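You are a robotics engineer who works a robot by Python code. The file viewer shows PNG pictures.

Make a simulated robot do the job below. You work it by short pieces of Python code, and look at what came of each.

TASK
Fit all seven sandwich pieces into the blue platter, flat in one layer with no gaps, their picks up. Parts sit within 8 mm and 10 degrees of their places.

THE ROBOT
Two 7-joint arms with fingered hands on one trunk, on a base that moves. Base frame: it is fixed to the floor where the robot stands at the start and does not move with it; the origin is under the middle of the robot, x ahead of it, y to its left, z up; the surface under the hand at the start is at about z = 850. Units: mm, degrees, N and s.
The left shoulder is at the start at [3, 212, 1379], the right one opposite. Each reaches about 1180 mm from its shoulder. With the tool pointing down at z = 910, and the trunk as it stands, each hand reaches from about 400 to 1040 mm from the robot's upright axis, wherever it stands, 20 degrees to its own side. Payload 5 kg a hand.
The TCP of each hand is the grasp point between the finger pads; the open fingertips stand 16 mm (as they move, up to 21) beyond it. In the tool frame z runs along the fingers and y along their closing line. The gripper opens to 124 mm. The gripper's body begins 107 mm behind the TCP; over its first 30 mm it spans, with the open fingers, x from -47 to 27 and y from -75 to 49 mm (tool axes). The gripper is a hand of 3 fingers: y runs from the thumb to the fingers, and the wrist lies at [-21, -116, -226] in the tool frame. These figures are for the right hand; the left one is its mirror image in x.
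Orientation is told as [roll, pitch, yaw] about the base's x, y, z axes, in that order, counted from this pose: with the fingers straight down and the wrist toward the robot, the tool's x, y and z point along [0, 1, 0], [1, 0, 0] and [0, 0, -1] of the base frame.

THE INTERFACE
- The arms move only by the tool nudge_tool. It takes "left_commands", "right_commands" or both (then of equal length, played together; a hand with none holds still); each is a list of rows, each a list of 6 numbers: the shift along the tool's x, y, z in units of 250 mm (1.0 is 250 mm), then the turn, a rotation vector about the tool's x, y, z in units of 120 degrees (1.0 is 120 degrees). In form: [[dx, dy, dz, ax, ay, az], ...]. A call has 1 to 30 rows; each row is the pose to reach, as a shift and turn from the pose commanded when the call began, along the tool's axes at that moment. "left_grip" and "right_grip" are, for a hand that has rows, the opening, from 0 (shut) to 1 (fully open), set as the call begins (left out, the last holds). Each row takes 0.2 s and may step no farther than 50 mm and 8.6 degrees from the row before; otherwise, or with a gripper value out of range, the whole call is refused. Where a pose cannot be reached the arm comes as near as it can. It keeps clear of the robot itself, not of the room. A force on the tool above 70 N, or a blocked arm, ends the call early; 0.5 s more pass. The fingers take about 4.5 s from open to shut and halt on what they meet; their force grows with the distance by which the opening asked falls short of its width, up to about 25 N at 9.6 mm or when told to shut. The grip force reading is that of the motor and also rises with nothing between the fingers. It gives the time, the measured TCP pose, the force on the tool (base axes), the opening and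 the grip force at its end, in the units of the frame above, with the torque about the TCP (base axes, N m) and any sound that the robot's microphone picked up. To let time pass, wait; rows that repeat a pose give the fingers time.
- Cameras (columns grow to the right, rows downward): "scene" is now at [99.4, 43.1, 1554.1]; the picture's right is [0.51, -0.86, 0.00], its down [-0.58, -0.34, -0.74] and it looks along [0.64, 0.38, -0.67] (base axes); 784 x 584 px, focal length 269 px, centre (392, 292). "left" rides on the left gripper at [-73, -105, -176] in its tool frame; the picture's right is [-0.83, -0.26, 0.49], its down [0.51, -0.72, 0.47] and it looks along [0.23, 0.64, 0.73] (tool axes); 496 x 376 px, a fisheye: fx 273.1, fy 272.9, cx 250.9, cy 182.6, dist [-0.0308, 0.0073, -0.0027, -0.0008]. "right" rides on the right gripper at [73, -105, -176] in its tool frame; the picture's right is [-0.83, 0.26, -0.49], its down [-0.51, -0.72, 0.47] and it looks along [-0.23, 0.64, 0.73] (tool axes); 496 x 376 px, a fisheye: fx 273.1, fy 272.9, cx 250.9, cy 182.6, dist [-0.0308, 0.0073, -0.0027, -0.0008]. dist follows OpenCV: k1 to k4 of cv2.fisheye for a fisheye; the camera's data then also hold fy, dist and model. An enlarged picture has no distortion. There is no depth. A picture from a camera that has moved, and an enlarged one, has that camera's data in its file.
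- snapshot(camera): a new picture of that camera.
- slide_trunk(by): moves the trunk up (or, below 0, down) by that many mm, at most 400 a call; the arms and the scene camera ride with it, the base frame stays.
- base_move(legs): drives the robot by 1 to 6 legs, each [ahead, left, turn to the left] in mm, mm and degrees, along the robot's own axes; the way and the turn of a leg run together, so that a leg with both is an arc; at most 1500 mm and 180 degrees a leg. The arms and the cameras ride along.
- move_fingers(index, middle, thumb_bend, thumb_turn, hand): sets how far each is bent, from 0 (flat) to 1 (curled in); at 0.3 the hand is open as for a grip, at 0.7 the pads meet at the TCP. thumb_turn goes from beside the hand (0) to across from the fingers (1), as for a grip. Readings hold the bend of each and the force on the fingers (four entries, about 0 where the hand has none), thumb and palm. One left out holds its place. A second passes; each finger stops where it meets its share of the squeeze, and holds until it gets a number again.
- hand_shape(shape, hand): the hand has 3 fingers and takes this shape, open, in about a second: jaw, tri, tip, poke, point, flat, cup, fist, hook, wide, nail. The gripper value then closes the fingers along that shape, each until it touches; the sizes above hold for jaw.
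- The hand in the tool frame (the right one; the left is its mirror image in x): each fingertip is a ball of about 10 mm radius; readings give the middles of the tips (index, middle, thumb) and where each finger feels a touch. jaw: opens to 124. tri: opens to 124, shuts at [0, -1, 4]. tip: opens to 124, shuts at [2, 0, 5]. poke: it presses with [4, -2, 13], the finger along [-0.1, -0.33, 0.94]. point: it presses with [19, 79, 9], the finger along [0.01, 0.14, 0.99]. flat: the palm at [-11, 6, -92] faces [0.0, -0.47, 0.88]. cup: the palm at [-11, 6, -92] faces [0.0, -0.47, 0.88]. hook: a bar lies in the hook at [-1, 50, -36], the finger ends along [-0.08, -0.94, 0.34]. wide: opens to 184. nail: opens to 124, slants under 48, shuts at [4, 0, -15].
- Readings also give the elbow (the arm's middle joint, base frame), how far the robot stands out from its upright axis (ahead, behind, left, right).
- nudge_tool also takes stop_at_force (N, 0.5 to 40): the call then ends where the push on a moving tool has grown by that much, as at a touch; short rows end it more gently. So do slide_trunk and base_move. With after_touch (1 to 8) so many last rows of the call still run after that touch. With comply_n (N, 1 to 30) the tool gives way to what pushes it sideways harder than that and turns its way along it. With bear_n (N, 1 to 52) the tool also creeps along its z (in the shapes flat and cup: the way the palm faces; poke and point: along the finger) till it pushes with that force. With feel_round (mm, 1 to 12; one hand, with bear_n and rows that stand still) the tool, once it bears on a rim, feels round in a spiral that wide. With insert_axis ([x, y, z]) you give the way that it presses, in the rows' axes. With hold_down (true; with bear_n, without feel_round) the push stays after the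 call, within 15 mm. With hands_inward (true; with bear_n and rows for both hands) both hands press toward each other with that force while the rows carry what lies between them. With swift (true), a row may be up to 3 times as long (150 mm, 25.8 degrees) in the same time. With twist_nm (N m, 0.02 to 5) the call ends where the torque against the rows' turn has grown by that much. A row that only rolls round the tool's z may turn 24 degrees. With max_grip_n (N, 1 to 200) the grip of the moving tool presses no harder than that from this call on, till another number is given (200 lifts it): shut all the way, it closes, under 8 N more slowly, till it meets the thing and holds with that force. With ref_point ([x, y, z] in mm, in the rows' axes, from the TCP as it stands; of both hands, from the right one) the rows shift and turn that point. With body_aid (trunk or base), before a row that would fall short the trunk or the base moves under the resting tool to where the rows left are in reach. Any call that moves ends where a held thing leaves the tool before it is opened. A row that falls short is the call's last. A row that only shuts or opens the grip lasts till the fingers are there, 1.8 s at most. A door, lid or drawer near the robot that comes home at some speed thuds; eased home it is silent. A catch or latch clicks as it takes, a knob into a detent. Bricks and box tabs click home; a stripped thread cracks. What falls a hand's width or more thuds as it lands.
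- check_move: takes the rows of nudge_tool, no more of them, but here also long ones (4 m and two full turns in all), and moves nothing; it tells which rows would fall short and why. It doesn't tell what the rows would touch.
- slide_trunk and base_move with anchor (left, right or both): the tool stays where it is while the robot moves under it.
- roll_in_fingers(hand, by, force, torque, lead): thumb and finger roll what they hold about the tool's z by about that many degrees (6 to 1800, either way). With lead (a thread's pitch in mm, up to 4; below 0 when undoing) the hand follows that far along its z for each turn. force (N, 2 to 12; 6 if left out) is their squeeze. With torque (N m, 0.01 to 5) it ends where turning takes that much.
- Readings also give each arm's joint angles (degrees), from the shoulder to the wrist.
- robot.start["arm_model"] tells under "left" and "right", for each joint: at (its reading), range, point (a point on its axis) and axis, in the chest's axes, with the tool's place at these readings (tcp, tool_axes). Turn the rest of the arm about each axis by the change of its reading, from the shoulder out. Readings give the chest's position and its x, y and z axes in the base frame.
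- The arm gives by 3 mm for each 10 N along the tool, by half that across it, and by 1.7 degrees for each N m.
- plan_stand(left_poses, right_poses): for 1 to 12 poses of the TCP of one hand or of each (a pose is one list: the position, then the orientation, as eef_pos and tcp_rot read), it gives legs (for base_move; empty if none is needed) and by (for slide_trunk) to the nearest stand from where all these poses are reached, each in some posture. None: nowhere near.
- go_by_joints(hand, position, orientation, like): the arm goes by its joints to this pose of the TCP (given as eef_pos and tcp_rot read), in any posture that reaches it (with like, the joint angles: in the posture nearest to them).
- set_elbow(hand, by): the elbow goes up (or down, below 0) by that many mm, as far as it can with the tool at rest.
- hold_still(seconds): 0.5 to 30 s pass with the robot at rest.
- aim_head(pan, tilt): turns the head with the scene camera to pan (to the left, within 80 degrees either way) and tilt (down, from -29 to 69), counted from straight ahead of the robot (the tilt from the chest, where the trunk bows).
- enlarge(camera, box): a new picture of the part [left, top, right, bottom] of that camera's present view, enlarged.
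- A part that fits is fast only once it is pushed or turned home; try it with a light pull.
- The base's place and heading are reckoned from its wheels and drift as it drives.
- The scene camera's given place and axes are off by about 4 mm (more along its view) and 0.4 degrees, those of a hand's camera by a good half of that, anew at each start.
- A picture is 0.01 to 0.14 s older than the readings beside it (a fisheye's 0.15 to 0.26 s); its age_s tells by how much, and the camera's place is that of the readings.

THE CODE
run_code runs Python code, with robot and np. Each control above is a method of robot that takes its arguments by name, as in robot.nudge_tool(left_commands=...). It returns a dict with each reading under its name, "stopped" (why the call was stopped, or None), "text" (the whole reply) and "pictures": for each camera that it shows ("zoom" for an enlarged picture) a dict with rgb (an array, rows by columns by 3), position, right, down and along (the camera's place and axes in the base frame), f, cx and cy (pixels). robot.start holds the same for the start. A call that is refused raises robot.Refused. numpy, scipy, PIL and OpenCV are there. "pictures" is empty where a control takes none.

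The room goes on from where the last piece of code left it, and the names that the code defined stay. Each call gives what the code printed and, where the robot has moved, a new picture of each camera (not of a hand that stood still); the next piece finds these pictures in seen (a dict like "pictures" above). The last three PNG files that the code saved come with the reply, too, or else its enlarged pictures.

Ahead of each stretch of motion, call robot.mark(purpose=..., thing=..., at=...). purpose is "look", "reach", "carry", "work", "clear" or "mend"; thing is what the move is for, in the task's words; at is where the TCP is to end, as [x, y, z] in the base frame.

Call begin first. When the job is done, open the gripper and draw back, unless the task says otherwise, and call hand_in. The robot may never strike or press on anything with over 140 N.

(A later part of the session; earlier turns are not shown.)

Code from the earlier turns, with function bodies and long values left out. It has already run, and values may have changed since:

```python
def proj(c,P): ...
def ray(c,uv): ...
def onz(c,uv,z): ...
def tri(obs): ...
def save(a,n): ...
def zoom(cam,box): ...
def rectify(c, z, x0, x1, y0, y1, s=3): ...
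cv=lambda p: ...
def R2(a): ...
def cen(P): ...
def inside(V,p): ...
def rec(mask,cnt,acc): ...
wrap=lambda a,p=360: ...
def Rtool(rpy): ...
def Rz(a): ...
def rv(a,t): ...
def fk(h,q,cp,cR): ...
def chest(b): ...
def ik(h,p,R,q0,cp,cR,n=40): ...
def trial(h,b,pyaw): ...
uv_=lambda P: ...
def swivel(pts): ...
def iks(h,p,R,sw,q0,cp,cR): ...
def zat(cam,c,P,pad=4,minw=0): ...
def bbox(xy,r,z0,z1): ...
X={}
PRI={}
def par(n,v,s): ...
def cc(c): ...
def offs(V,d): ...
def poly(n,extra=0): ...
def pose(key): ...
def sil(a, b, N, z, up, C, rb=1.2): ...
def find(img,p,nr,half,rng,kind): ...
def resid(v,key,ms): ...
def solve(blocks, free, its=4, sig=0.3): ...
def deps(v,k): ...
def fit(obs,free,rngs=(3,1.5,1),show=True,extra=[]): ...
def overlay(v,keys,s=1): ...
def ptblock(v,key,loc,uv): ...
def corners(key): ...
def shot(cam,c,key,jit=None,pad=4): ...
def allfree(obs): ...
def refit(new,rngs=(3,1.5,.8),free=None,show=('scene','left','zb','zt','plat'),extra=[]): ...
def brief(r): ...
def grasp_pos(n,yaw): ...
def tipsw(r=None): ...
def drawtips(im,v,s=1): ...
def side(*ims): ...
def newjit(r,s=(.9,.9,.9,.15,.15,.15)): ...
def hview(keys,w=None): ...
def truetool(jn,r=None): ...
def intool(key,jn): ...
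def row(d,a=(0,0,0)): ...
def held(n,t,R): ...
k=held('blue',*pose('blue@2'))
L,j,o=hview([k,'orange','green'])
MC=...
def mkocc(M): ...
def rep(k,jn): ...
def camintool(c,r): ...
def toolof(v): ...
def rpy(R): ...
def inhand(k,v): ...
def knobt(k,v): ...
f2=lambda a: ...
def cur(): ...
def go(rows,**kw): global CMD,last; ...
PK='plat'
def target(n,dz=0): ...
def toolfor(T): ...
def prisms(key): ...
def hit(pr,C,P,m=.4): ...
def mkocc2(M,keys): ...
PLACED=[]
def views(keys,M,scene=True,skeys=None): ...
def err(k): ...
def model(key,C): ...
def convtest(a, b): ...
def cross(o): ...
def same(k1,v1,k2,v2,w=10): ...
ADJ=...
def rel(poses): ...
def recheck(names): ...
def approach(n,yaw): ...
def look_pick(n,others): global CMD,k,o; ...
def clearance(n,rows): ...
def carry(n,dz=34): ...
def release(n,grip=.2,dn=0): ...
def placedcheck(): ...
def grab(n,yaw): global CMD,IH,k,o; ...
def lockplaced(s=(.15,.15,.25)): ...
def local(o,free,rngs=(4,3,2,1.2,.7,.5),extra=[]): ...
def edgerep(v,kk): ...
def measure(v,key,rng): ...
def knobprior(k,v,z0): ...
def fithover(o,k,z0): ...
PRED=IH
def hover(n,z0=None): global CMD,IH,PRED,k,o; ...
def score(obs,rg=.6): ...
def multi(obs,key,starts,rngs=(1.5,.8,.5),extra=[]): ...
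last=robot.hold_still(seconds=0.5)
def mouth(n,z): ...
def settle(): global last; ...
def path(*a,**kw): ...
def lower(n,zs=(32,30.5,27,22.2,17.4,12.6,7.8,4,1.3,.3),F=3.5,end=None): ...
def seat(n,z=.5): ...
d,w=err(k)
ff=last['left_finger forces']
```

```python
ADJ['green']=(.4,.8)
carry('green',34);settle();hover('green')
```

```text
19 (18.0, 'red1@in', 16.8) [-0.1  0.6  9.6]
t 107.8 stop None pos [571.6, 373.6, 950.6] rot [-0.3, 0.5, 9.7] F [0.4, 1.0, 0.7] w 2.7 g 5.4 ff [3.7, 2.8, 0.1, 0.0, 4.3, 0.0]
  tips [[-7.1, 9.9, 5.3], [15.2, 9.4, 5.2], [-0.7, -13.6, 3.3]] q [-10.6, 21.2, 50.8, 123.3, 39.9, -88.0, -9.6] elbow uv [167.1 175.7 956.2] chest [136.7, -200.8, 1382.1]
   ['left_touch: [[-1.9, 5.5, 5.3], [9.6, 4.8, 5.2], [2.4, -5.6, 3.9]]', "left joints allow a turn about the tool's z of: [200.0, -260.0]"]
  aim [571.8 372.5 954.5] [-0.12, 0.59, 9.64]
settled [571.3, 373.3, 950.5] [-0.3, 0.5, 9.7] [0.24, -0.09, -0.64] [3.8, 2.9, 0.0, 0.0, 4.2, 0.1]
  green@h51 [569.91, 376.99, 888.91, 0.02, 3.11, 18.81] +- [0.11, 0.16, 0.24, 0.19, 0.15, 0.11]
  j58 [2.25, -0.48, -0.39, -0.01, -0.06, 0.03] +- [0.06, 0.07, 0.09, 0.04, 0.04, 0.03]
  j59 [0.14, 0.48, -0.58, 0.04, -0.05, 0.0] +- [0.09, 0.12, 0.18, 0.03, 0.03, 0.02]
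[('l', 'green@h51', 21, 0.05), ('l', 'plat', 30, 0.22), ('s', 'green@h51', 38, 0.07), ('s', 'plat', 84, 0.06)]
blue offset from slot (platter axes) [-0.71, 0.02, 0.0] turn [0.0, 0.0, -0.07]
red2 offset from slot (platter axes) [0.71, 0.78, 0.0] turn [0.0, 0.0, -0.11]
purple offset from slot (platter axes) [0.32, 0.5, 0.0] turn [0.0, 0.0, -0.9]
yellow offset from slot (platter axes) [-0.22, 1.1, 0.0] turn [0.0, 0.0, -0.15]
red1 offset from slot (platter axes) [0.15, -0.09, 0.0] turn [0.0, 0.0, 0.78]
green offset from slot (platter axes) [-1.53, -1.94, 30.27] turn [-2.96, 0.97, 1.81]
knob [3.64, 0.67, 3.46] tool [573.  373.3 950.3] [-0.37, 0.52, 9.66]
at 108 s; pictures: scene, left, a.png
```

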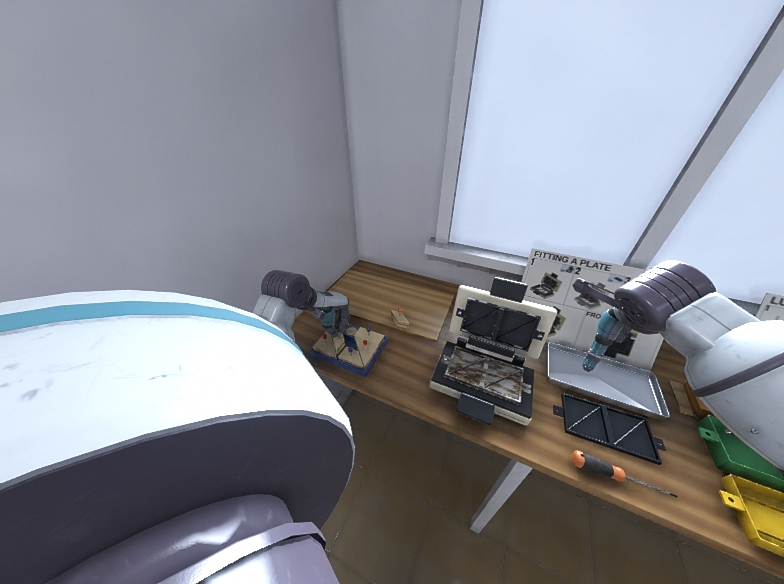

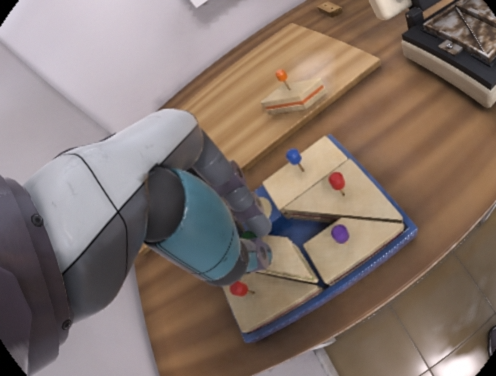

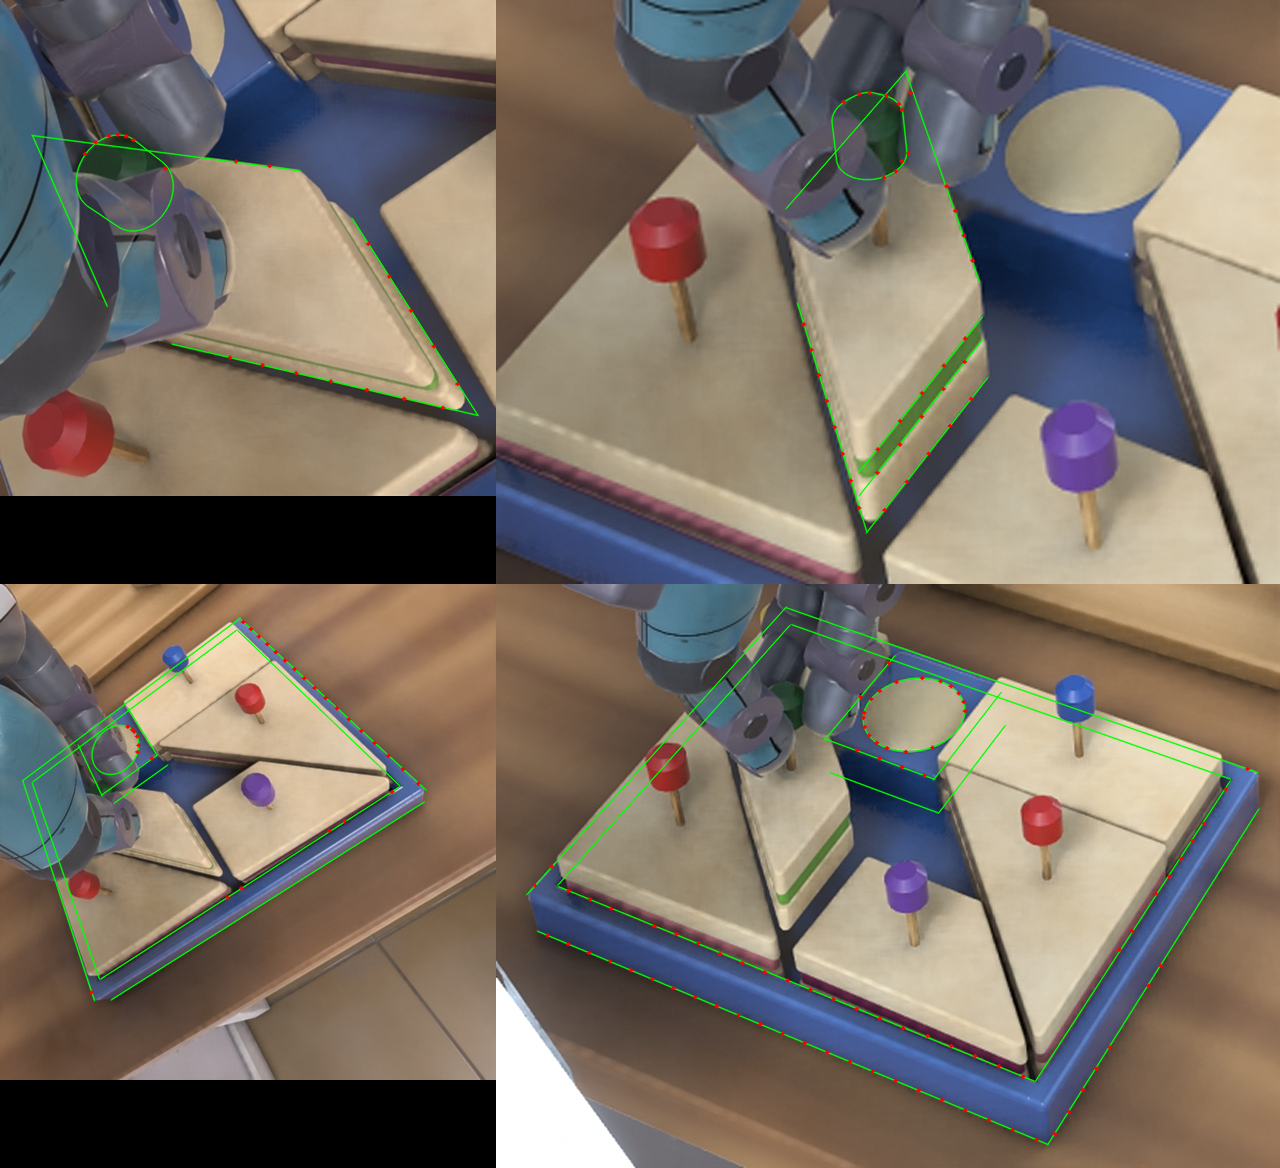

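```python
def mouth(n,z):
    p,R=toolfor(target(n,z));go(path([p],R,rstep=4));settle();hover(n)
mouth('green',30.3)
```

```text
t 109.1 stop None pos [572.0, 371.2, 950.7] rot [-1.0, -2.6, 8.4] F [-0.7, -0.9, 0.4] w 2.7 g 5.5 ff [3.7, 2.8, 0.0, 0.1, 4.3, 0.0]
  tips [[-7.1, 9.9, 5.3], [15.2, 9.4, 5.2], [-0.7, -13.6, 3.3]] q [-11.3, 19.7, 52.2, 123.6, 42.1, -85.1, -12.1] elbow uv [156.7 168.1 955.7] chest [137.1, -200.7, 1382.1]
   ['left_touch: [[-2.2, 5.4, 4.4], [9.5, 5.3, 4.9], [2.0, -5.8, 3.9]]', "left joints allow a turn about the tool's z of: [200.0, -270.0]"]
  aim [571.9 372.4 950.4] [-0.91, -2.55, 7.86]
settled [571.9, 371.1, 950.8] [-1.0, -2.6, 8.4] [-0.38, 0.08, -0.08] [3.7, 2.8, 0.0, 0.0, 4.2, 0.0]
  green@h53 [572.63, 375.85, 888.53, -0.15, 0.13, 17.39] +- [0.12, 0.15, 0.22, 0.18, 0.15, 0.13]
  j60 [0.99, 0.92, 0.58, -0.08, -0.01, 0.03] +- [0.06, 0.07, 0.08, 0.04, 0.04, 0.03]
  j61 [0.08, 0.44, -0.59, 0.05, -0.06, 0.01] +- [0.09, 0.12, 0.18, 0.03, 0.03, 0.02]
[('l', 'green@h53', 21, 0.06), ('l', 'plat', 31, 0.3), ('s', 'green@h53', 37, 0.04), ('s', 'plat', 82, 0.06)]
blue offset from slot (platter axes) [-0.73, 0.01, 0.0] turn [0.0, 0.0, -0.06]
red2 offset from slot (platter axes) [0.72, 0.8, 0.0] turn [0.0, 0.0, -0.14]
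purple offset from slot (platter axes) [0.34, 0.49, 0.0] turn [0.0, 0.0, -0.9]
yellow offset from slot (platter axes) [-0.23, 1.17, 0.0] turn [0.0, 0.0, -0.09]
red1 offset from slot (platter axes) [0.17, -0.08, 0.0] turn [0.0, 0.0, 0.8]
green offset from slot (platter axes) [0.36, 0.32, 29.89] turn [-0.17, -0.1, 0.39]
knob [3.71, 0.81, 3.61] tool [572.3 372.3 950.2] [-1.02, -2.41, 8.37]
at 110 s; pictures: scene, left, a.png
```

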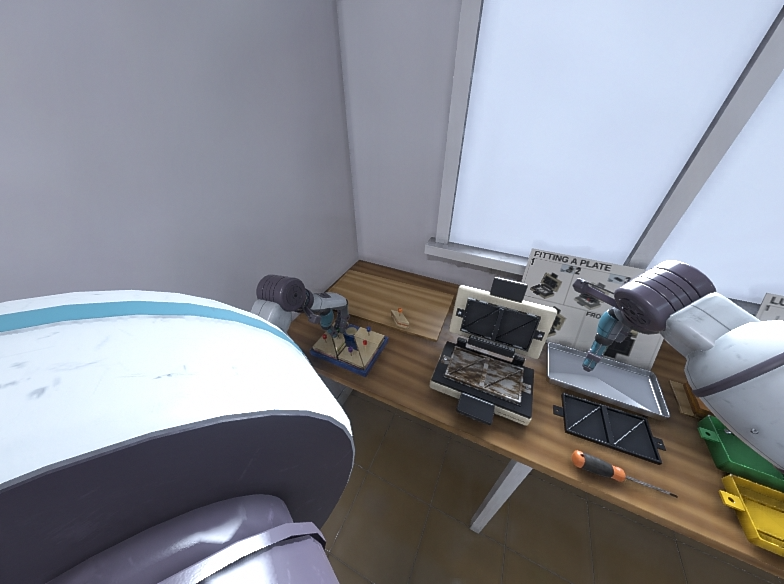

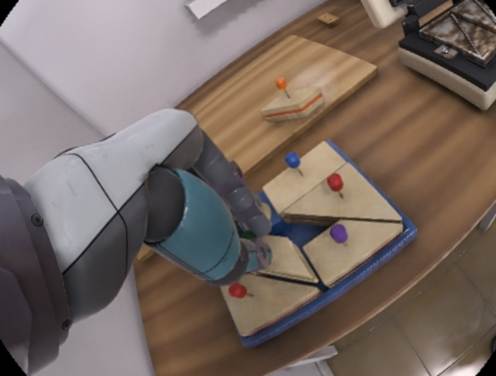

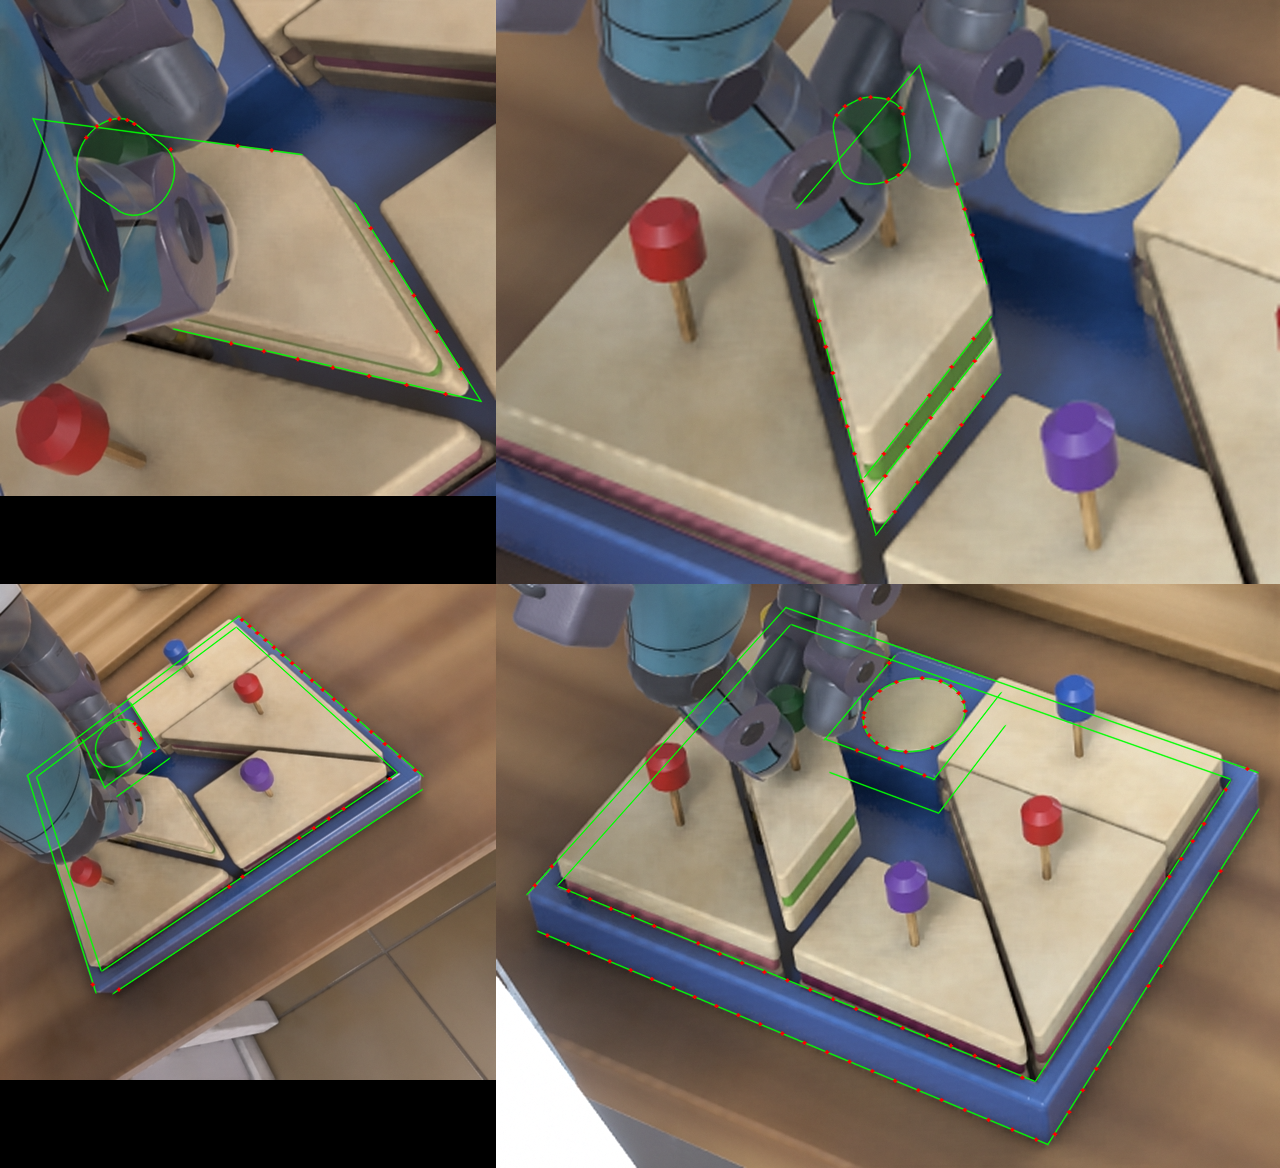

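```python
lower('green',(28,24,19.5,15,10.5,6.5,3.3,1.3,.3),end=(0,-1.3))
```

```text
t 111.7 stop None pos [568.5, 372.6, 920.7] rot [-0.7, -2.8, 7.9] F [0.2, -0.4, -1.5] w 2.7 g 5.7 ff [3.6, 2.8, 0.0, 0.0, 4.3, 0.0]
  tips [[-7.1, 9.9, 5.3], [15.2, 9.4, 5.2], [-0.7, -13.6, 3.3]] q [-12.5, 17.8, 51.4, 121.9, 41.7, -81.3, -14.8] elbow uv [141.5 160.4 952.9] chest [136.8, -200.8, 1382.1]
   ['left_touch: [[-1.7, 5.8, 5.1], [9.2, 4.7, 4.5], [2.6, -6.3, 4.6]]', "left joints allow a turn about the tool's z of: [200.0, -270.0]"]
  aim [569.6 372.1 920.6] [-0.89, -2.56, 7.97]
settled [568.6, 372.6, 920.9] [-0.7, -2.8, 7.9] [-0.07, -0.2, -0.11] [3.7, 2.8, 0.0, 0.0, 4.2, 0.1]
  green@h55 [571.21, 378.94, 859.18, 1.58, -1.25, 16.99] +- [0.2, 0.25, 0.27, 0.28, 0.23, 0.37]
  j62 [1.03, -0.73, 0.36, -0.08, -0.06, 0.09] +- [0.05, 0.06, 0.08, 0.04, 0.04, 0.03]
  j63 [0.14, 0.49, -0.6, 0.05, -0.03, 0.0] +- [0.09, 0.13, 0.19, 0.03, 0.03, 0.02]
[('l', 'green@h55', 13, 0.03), ('l', 'plat', 49, 0.05), ('s', 'green@h55', 15, 0.04), ('s', 'plat', 77, 0.08)]
blue offset from slot (platter axes) [-0.69, 0.01, 0.0] turn [0.0, 0.0, -0.08]
red2 offset from slot (platter axes) [0.73, 0.78, 0.0] turn [0.0, 0.0, -0.15]
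purple offset from slot (platter axes) [0.31, 0.51, 0.0] turn [0.0, 0.0, -0.88]
yellow offset from slot (platter axes) [-0.15, 1.23, 0.0] turn [0.0, 0.0, -0.11]
red1 offset from slot (platter axes) [0.1, -0.02, 0.0] turn [0.0, 0.0, 0.63]
green offset from slot (platter axes) [-2.61, 1.97, 0.54] turn [1.66, 1.14, -0.01]
knob [4.15, 1.25, 4.07] tool [569.1 373.1 921.2] [-0.73, -2.81, 7.81]
at 112 s; pictures: scene, left, a.png
```

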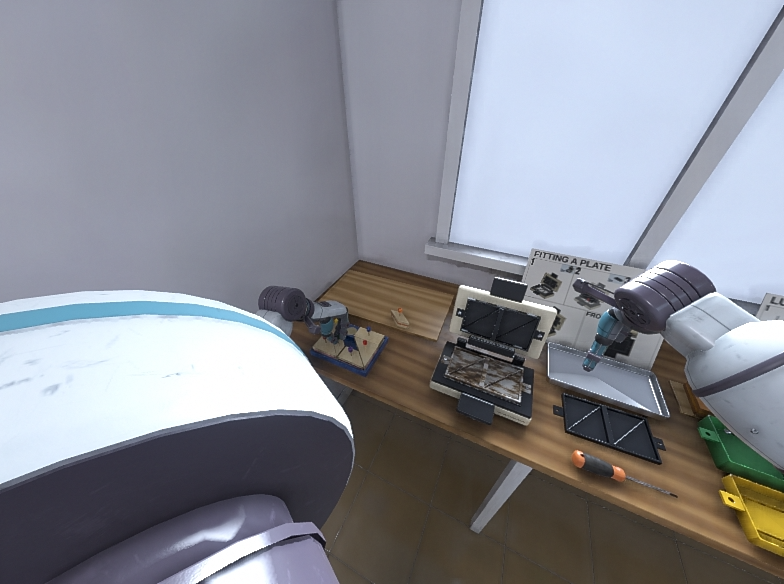

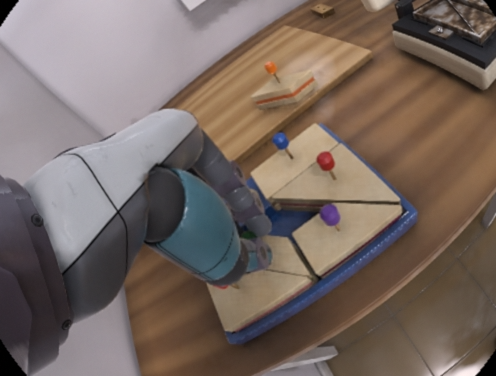

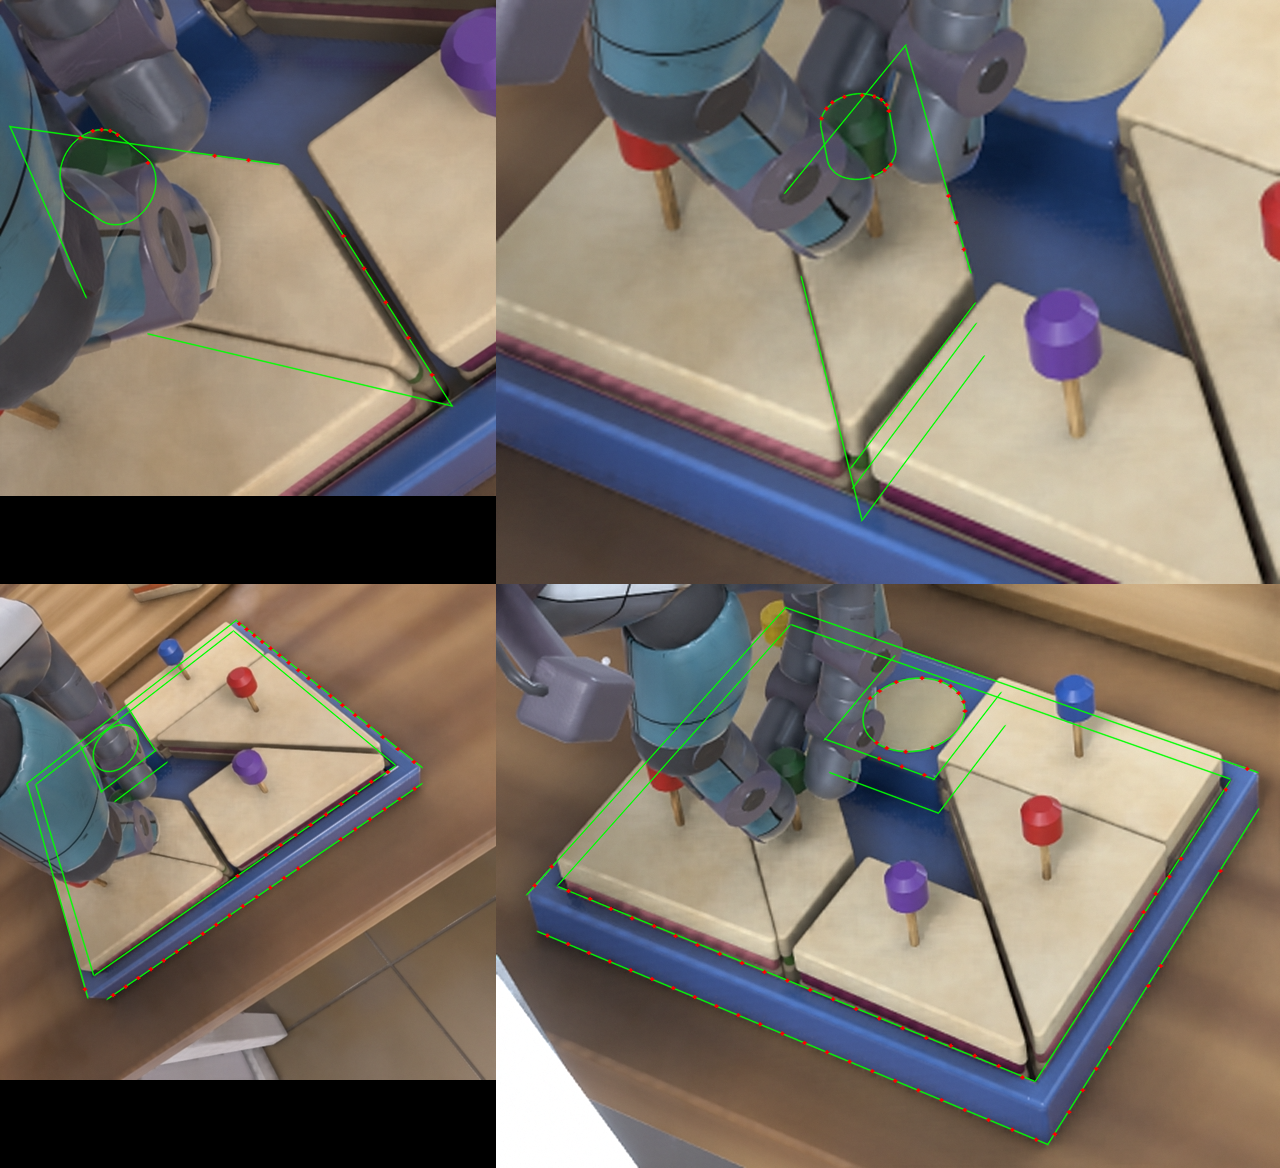

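```python
release('green');X['green@in'][:2]=[569.9,377.5]
approach('orange',19);settle()
look_pick('orange',[])
```

```text
t 115.1 stop None pos [569.3, 372.3, 950.5] rot [-0.6, -2.8, 7.9] F [0.0, 0.4, 0.2] w 23.9 g 0.0 ff [0.0, 0.0, 0.1, 0.0, 0.1, 0.1]
  tips [[-9.2, 22.0, 4.5], [16.2, 21.5, 5.3], [-0.7, -24.5, 4.1]] q [-11.5, 19.5, 52.6, 123.9, 42.6, -84.7, -12.9] elbow uv [155.3 168.1 953.5] chest [137.7, -201.3, 1380.8]
   ["left joints allow a turn about the tool's z of: [200.0, -270.0]"]
  aim [569.1 373.1 951.2] [-0.73, -2.81, 7.81]
t 118.1 stop None pos [797.4, 302.6, 952.0] rot [0.1, -0.2, 18.6] F [0.0, -0.3, 0.2] w 23.9 g 0.0 ff [0.0, 0.0, 0.0, 0.0, 0.0, 0.0]
  tips [[-9.2, 22.0, 4.5], [16.2, 21.5, 5.3], [-0.7, -24.5, 4.1]] q [14.0, 25.7, 25.2, 107.5, 17.7, -86.8, 8.3] elbow uv [352.1 112.5 959.8] chest [137.8, -201.4, 1380.5]
   ["left joints allow a turn about the tool's z of: [210.0, -210.0]"]
  aim [797.2 305.5 952.2] [0.0, 0.0, 19.0]
settled [797.5, 302.7, 952.1] [0.1, -0.2, 18.6] [0.12, 0.0, 0.12] [0.0, 0.0, 0.0, 0.1, 0.0, 0.0]
res [('l', 'orange@b57', 23, 0.03)]
  orange@b57 [796.53, 308.96, 110.84] +- [0.01, 0.01, 0.15]
  j64 [0.67, 0.08, -0.67, -0.01, -0.12, 0.03] +- [0.25, 0.28, 0.52, 0.14, 0.12, 0.13]
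moved [-0.0, -0.0, -0.05]
aim was [797.2 305.5 952.2]
knob [5.49, -0.01, 28.16] tool [798.3 303.8 951.1] [0.02, -0.03, 18.64]
at 119 s; pictures: scene, left, a.png
```

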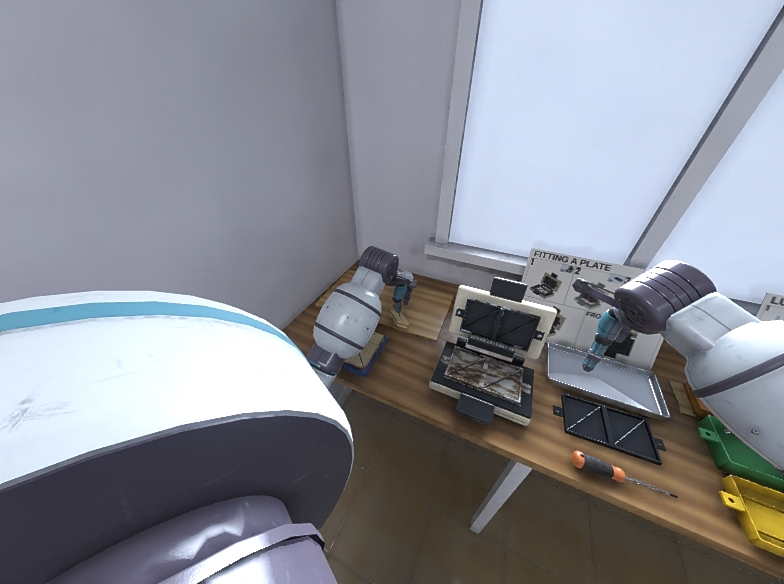

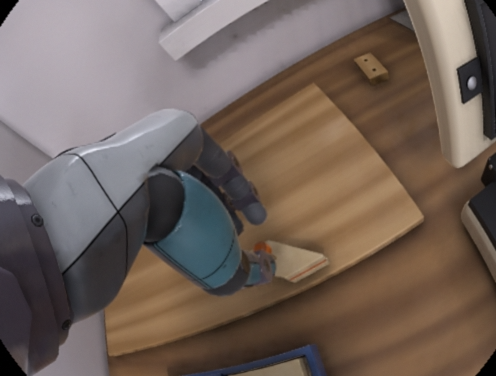

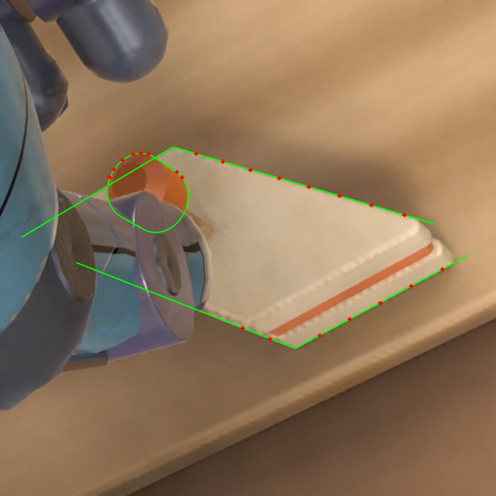

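```python
grab('orange',19)
ff=last['left_finger forces'];assert min(ff[0],ff[1],ff[4])>1.5
Z0=knobt(k,o[0][0])[2]-.3
PRI['red1@in']=(X['red1@in'].copy(),np.array([.3,.3,.4]))
carry('orange',36);settle();hover('orange')
```

```text
t 119.7 stop None pos [797.1, 305.8, 926.6] rot [0.1, -0.1, 19.1] F [-0.1, 0.4, -0.3] w 23.9 g 0.1 ff [0.1, 0.1, 0.0, 0.0, 0.0, 0.1]
  tips [[-9.2, 22.0, 4.5], [16.2, 21.5, 5.3], [-0.7, -24.5, 4.1]] q [12.8, 24.7, 25.2, 106.2, 16.9, -84.0, 8.4] elbow uv [342.4 107.9 957.1] chest [137.8, -201.4, 1380.5]
   ["left joints allow a turn about the tool's z of: [210.0, -210.0]"]
  aim [797.2 305.5 927.2] [0.0, 0.0, 19.0]
t 121.5 stop None pos [797.1, 305.8, 926.8] rot [0.1, -0.1, 19.1] F [0.0, 0.0, -0.2] w 1.9 g 5.7 ff [4.4, 4.3, 0.1, 0.1, 3.9, 0.0]
  tips [[-8.0, 6.8, 5.3], [15.5, 11.8, 5.2], [0.9, -13.2, 4.2]] q [12.8, 24.8, 25.2, 106.2, 16.9, -84.1, 8.4] elbow uv [342.4 107.9 957.1] chest [137.9, -201.4, 1380.5]
   ['left_mean force: [0.14, -0.21, 0.17]', 'left_touch: [[-0.1, 3.9, 5.0], [9.5, 7.3, 5.5], [2.5, -4.9, 3.9]]', 'right_mean force: [0.19, -0.11, 0.27]', "left joints allow a turn about the tool's z of: [210.0, -210.0]"]
  aim [797.2 305.5 927.2] [0.0, 0.0, 19.0]
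res [('l', 'orange@h58', 30, 0.02)]
  orange@h58 [794.39, 310.56, 864.95, 0.37, 1.87, 114.75] +- [0.79, 0.8, 0.29, 0.46, 0.3, 0.26]
  j65 [0.77, -0.57, -0.39, -0.02, -0.04, -0.0] +- [0.77, 0.78, 0.69, 0.15, 0.15, 0.15]
knob [5.23, 1.37, 5.25] turned 3.91
17 (12.8, 'green@in', 14.0) [-0.8 -1.7 11.4]
t 125.3 stop None pos [599.3, 353.7, 960.4] rot [-0.8, -1.7, 11.6] F [0.6, -1.2, 0.3] w 2.7 g 5.0 ff [4.4, 5.7, 0.1, 0.0, 4.5, 0.0]
  tips [[-8.0, 6.8, 5.3], [14.8, 11.7, 5.0], [0.9, -13.2, 4.2]] q [-6.9, 19.9, 48.5, 124.5, 36.0, -88.0, -7.1] elbow uv [184.7 154.5 945.3] chest [137.4, -201.5, 1380.7]
   ['left_touch: [[-0.9, 4.2, 3.9], [9.5, 6.5, 5.2], [2.2, -4.6, 3.7]]', "left joints allow a turn about the tool's z of: [210.0, -260.0]"]
  aim [600.8 355.  957.9] [-0.83, -1.7, 11.39]
settled [599.5, 353.9, 960.2] [-0.8, -1.7, 11.6] [0.03, -0.24, -0.3] [4.4, 5.6, 0.0, 0.0, 4.5, 0.1]
  orange@h59 [600.42, 360.5, 896.6, -0.03, -0.05, 107.07] +- [0.09, 0.14, 0.23, 0.21, 0.13, 0.09]
  j66 [1.34, 0.98, -0.94, -0.08, -0.22, 0.06] +- [0.06, 0.06, 0.08, 0.04, 0.04, 0.03]
  j67 [0.17, 0.63, -0.74, 0.01, -0.04, -0.01] +- [0.09, 0.12, 0.19, 0.03, 0.03, 0.02]
[('l', 'orange@h59', 29, 0.08), ('l', 'plat', 22, 0.21), ('s', 'orange@h59', 36, 0.04), ('s', 'plat', 62, 0.04)]
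blue offset from slot (platter axes) [-0.72, -0.04, 0.0] turn [0.0, 0.0, -0.05]
red2 offset from slot (platter axes) [0.66, 0.78, 0.0] turn [0.0, 0.0, -0.16]
purple offset from slot (platter axes) [0.26, 0.52, 0.0] turn [0.0, 0.0, -0.83]
yellow offset from slot (platter axes) [-0.15, 1.05, 0.0] turn [0.0, 0.0, -0.05]
red1 offset from slot (platter axes) [0.22, -0.01, 0.0] turn [0.0, 0.0, 0.79]
green offset from slot (platter axes) [-0.72, 0.29, 0.0] turn [0.0, 0.0, -0.11]
orange offset from slot (platter axes) [-0.38, -0.73, 37.96] turn [0.04, -0.04, 0.07]
knob [5.28, 0.75, 4.2] tool [600.6 355.2 958.9] [-0.87, -1.76, 11.62]
at 126 s; pictures: scene, left, a.png
```

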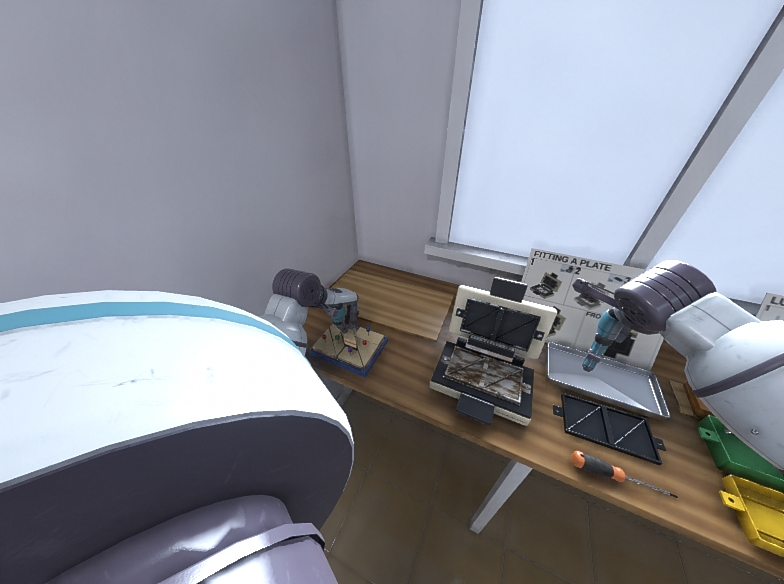

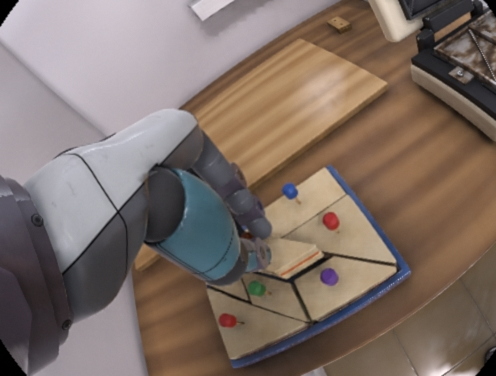

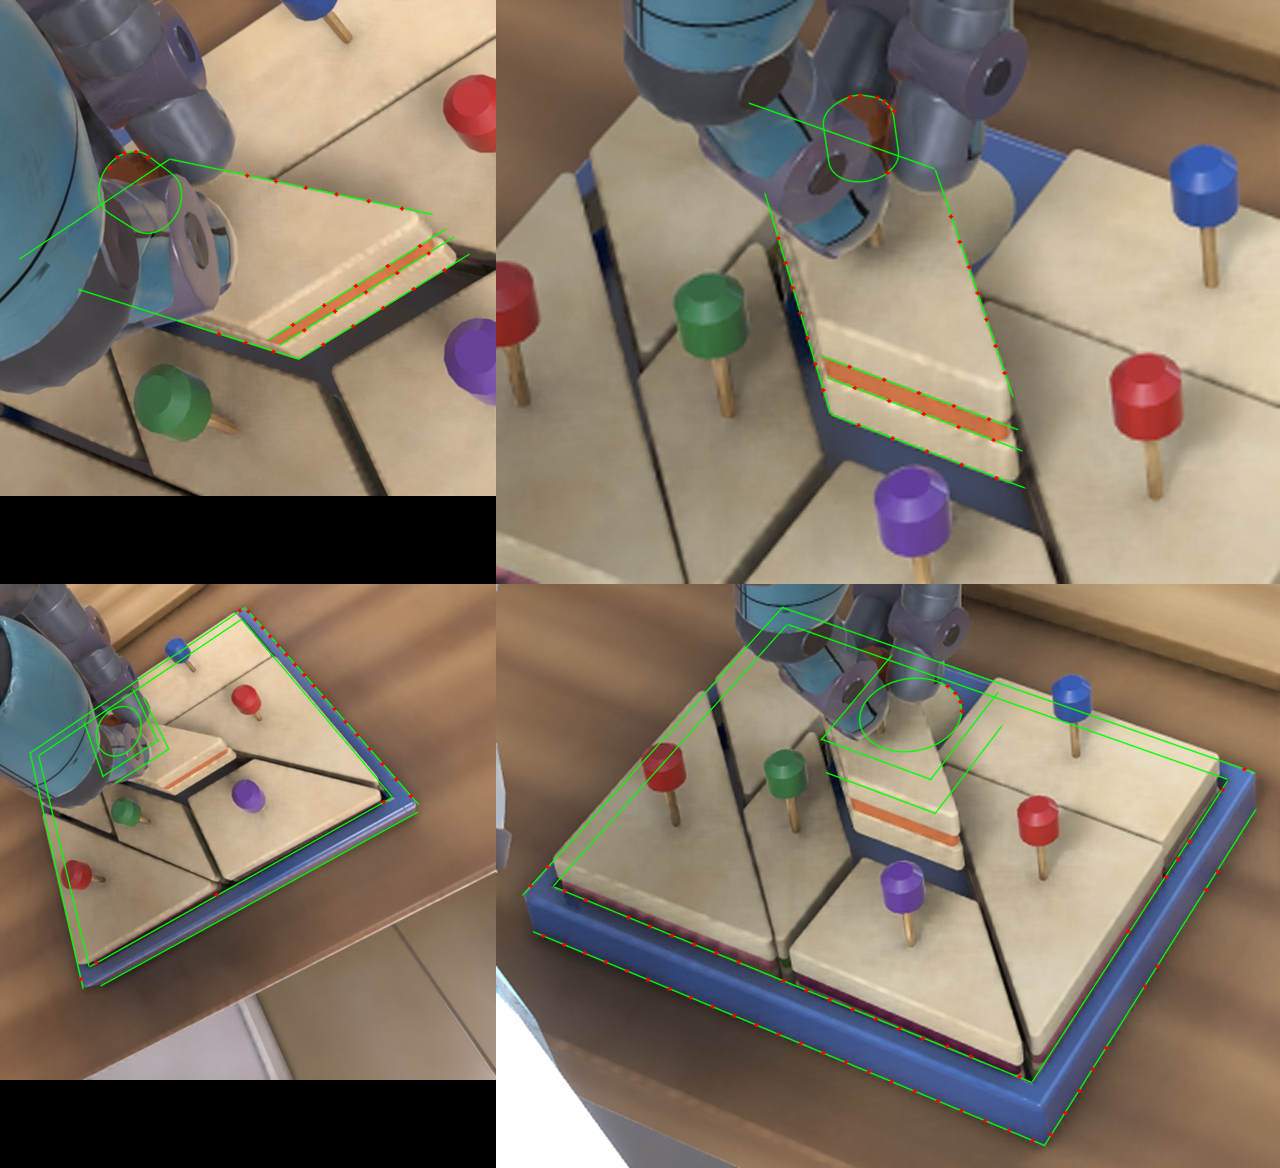

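```python
lockplaced()
ADJ['orange']=(.3,-.3)
lower('orange',(35,31,27,23.5,21),F=2.5)
```

```text
t 127.3 stop None pos [600.1, 353.8, 941.6] rot [-0.8, -1.7, 11.6] F [0.5, -0.5, 0.0] w 2.7 g 5.8 ff [4.4, 5.7, 0.0, 0.1, 4.5, 0.0]
  tips [[-8.0, 6.8, 5.3], [14.8, 11.7, 5.0], [0.9, -13.2, 4.2]] q [-7.1, 18.5, 48.1, 123.5, 35.2, -86.2, -8.4] elbow uv [179.1 146.6 939.2] chest [137.9, -201.3, 1380.5]
   ['left_touch: [[-0.2, 4.5, 3.8], [9.7, 7.3, 5.7], [1.9, -4.9, 3.0]]', "left joints allow a turn about the tool's z of: [210.0, -260.0]"]
  aim [601.2 354.7 941.9] [-0.83, -1.72, 11.56]
settled [600.1, 353.7, 941.6] [-0.8, -1.7, 11.6] [-0.24, -0.25, -0.46] [4.0, 5.8, 0.1, 0.0, 4.6, 0.0]
  orange@h61 [600.85, 357.53, 879.63, -2.02, -0.12, 109.35] +- [0.1, 0.18, 0.29, 0.29, 0.18, 0.11]
  j68 [0.34, 0.82, -0.19, -0.03, -0.11, 0.11] +- [0.05, 0.06, 0.07, 0.04, 0.04, 0.03]
  j69 [0.27, 0.54, -0.86, 0.02, -0.05, -0.01] +- [0.09, 0.12, 0.18, 0.03, 0.03, 0.02]
[('l', 'orange@h61', 25, 0.16), ('l', 'plat', 21, 0.14), ('s', 'orange@h61', 28, 0.13), ('s', 'plat', 65, 0.04)]
blue offset from slot (platter axes) [-0.66, -0.04, 0.0] turn [0.0, 0.0, -0.04]
red2 offset from slot (platter axes) [0.73, 0.75, 0.0] turn [0.0, 0.0, -0.16]
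purple offset from slot (platter axes) [0.33, 0.46, 0.0] turn [0.0, 0.0, -0.79]
yellow offset from slot (platter axes) [-0.09, 1.17, 0.0] turn [0.0, 0.0, -0.12]
red1 offset from slot (platter axes) [0.3, -0.03, 0.0] turn [0.0, 0.0, 0.77]
green offset from slot (platter axes) [-0.66, 0.25, 0.0] turn [0.0, 0.0, 0.15]
orange offset from slot (platter axes) [2.29, -0.89, 20.99] turn [-0.52, -1.96, 2.35]
knob [4.86, 0.89, 3.65] tool [600.7 354.7 941.3] [-0.85, -1.75, 11.62]
at 128 s; pictures: scene, left, a.png
```

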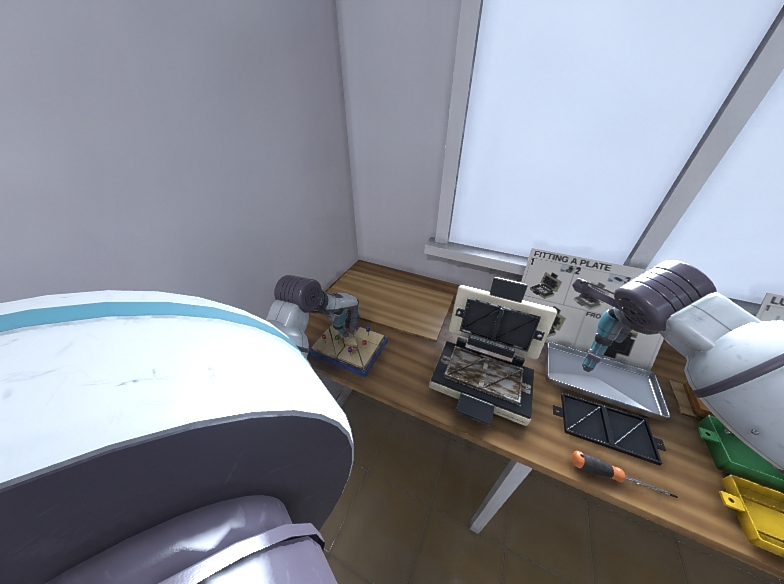

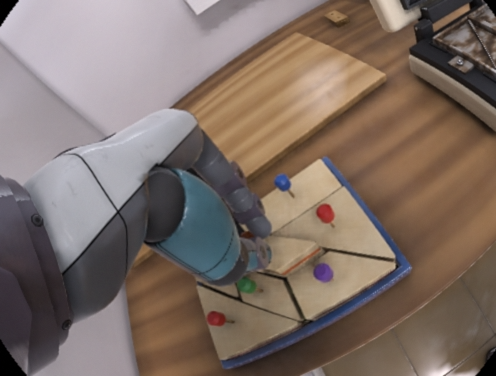

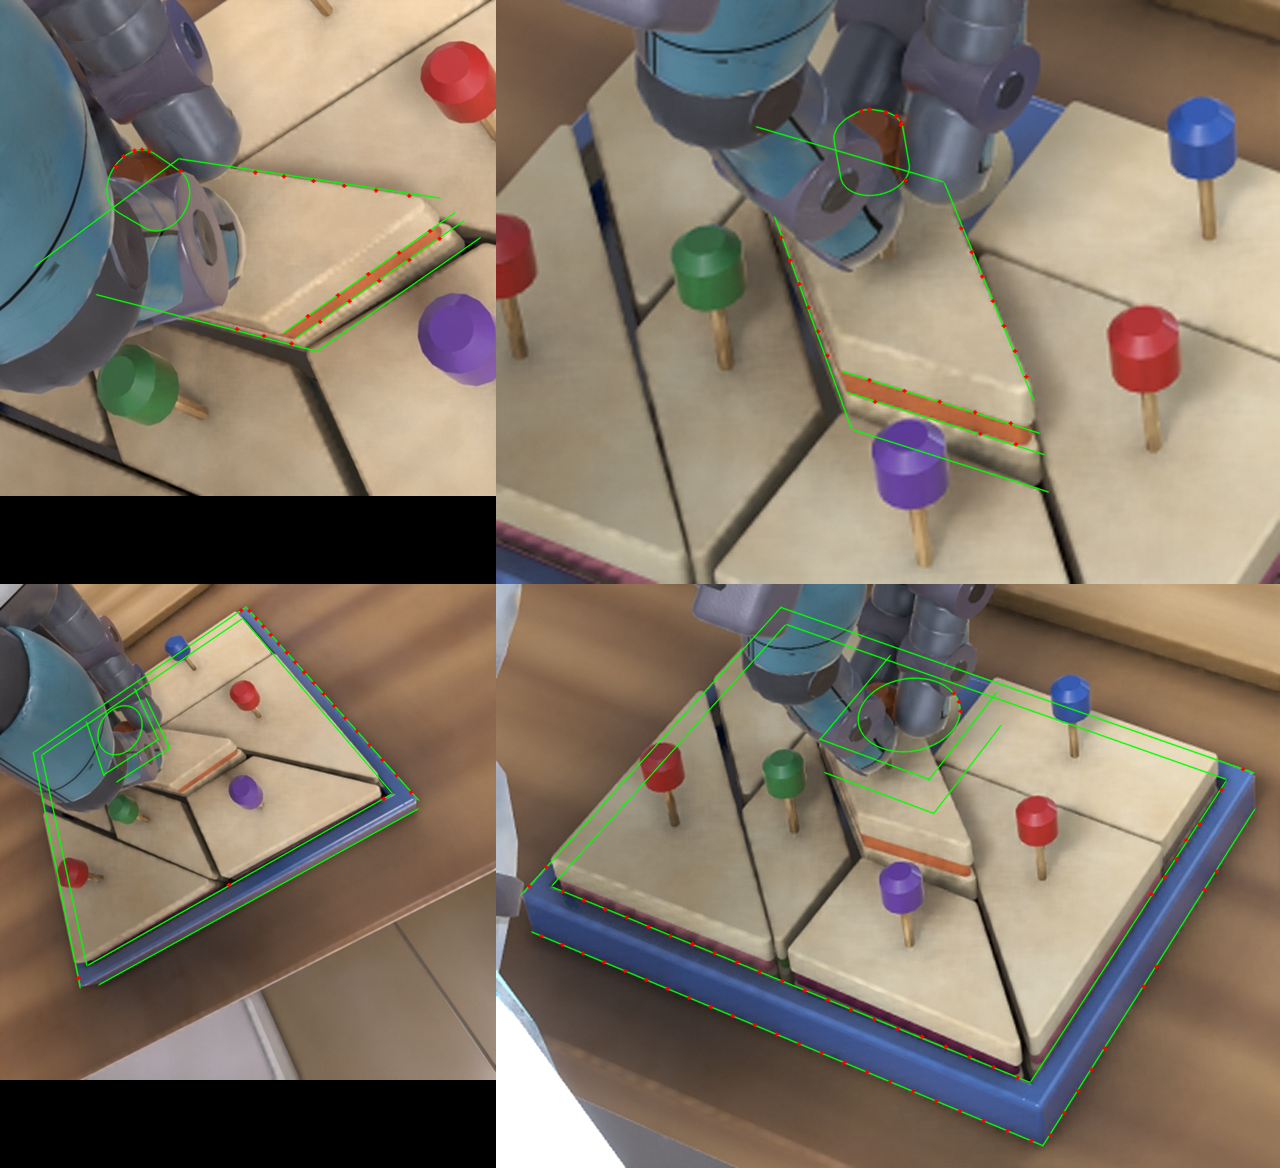

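```python
p,R=toolof(o[0][0]);k2=held('orange',p+R@PRED[0],R@PRED[1]);err(k2);m=len(o)//2
for v,_ in o:v['occ']=mkocc2(MC if v['cam']=='left' else None,PLACED+[PK])
hd=[(o[i][0],k2) for i in(0,1,m,m+1)]
print(score(hd),score([(v,k) for v,_ in hd]))
a=side(overlay(o[0][0],[k2]),overlay(o[m][0],[k2]))
local(hd,[k2],(.7,.5),[knobprior(k2,o[0][0],4.2)]);err(k2);print(score(hd))
save(np.vstack([a,side(overlay(o[0][0],[k2]),overlay(o[m][0],[k2]))]),'a.png')
```

```text
orange offset from slot (platter axes) [-0.09, -0.46, 20.39] turn [0.03, -0.03, 0.06]
15.951614041919171 58.834837369970366
res [('l', 'orange@h63', 15, 0.1), ('l', 'orange@h63', 14, 0.09), ('s', 'orange@h63', 19, 0.11), ('s', 'orange@h63', 19, 0.11)]
  orange@h63 [600.77, 359.06, 879.68, -0.39, -0.06, 108.21] +- [0.12, 0.24, 0.33, 0.33, 0.19, 0.2]
orange offset from slot (platter axes) [0.81, -0.52, 21.05] turn [-0.06, -0.39, 1.21]
48.50289375666122
at 128 s; pictures: a.png
```

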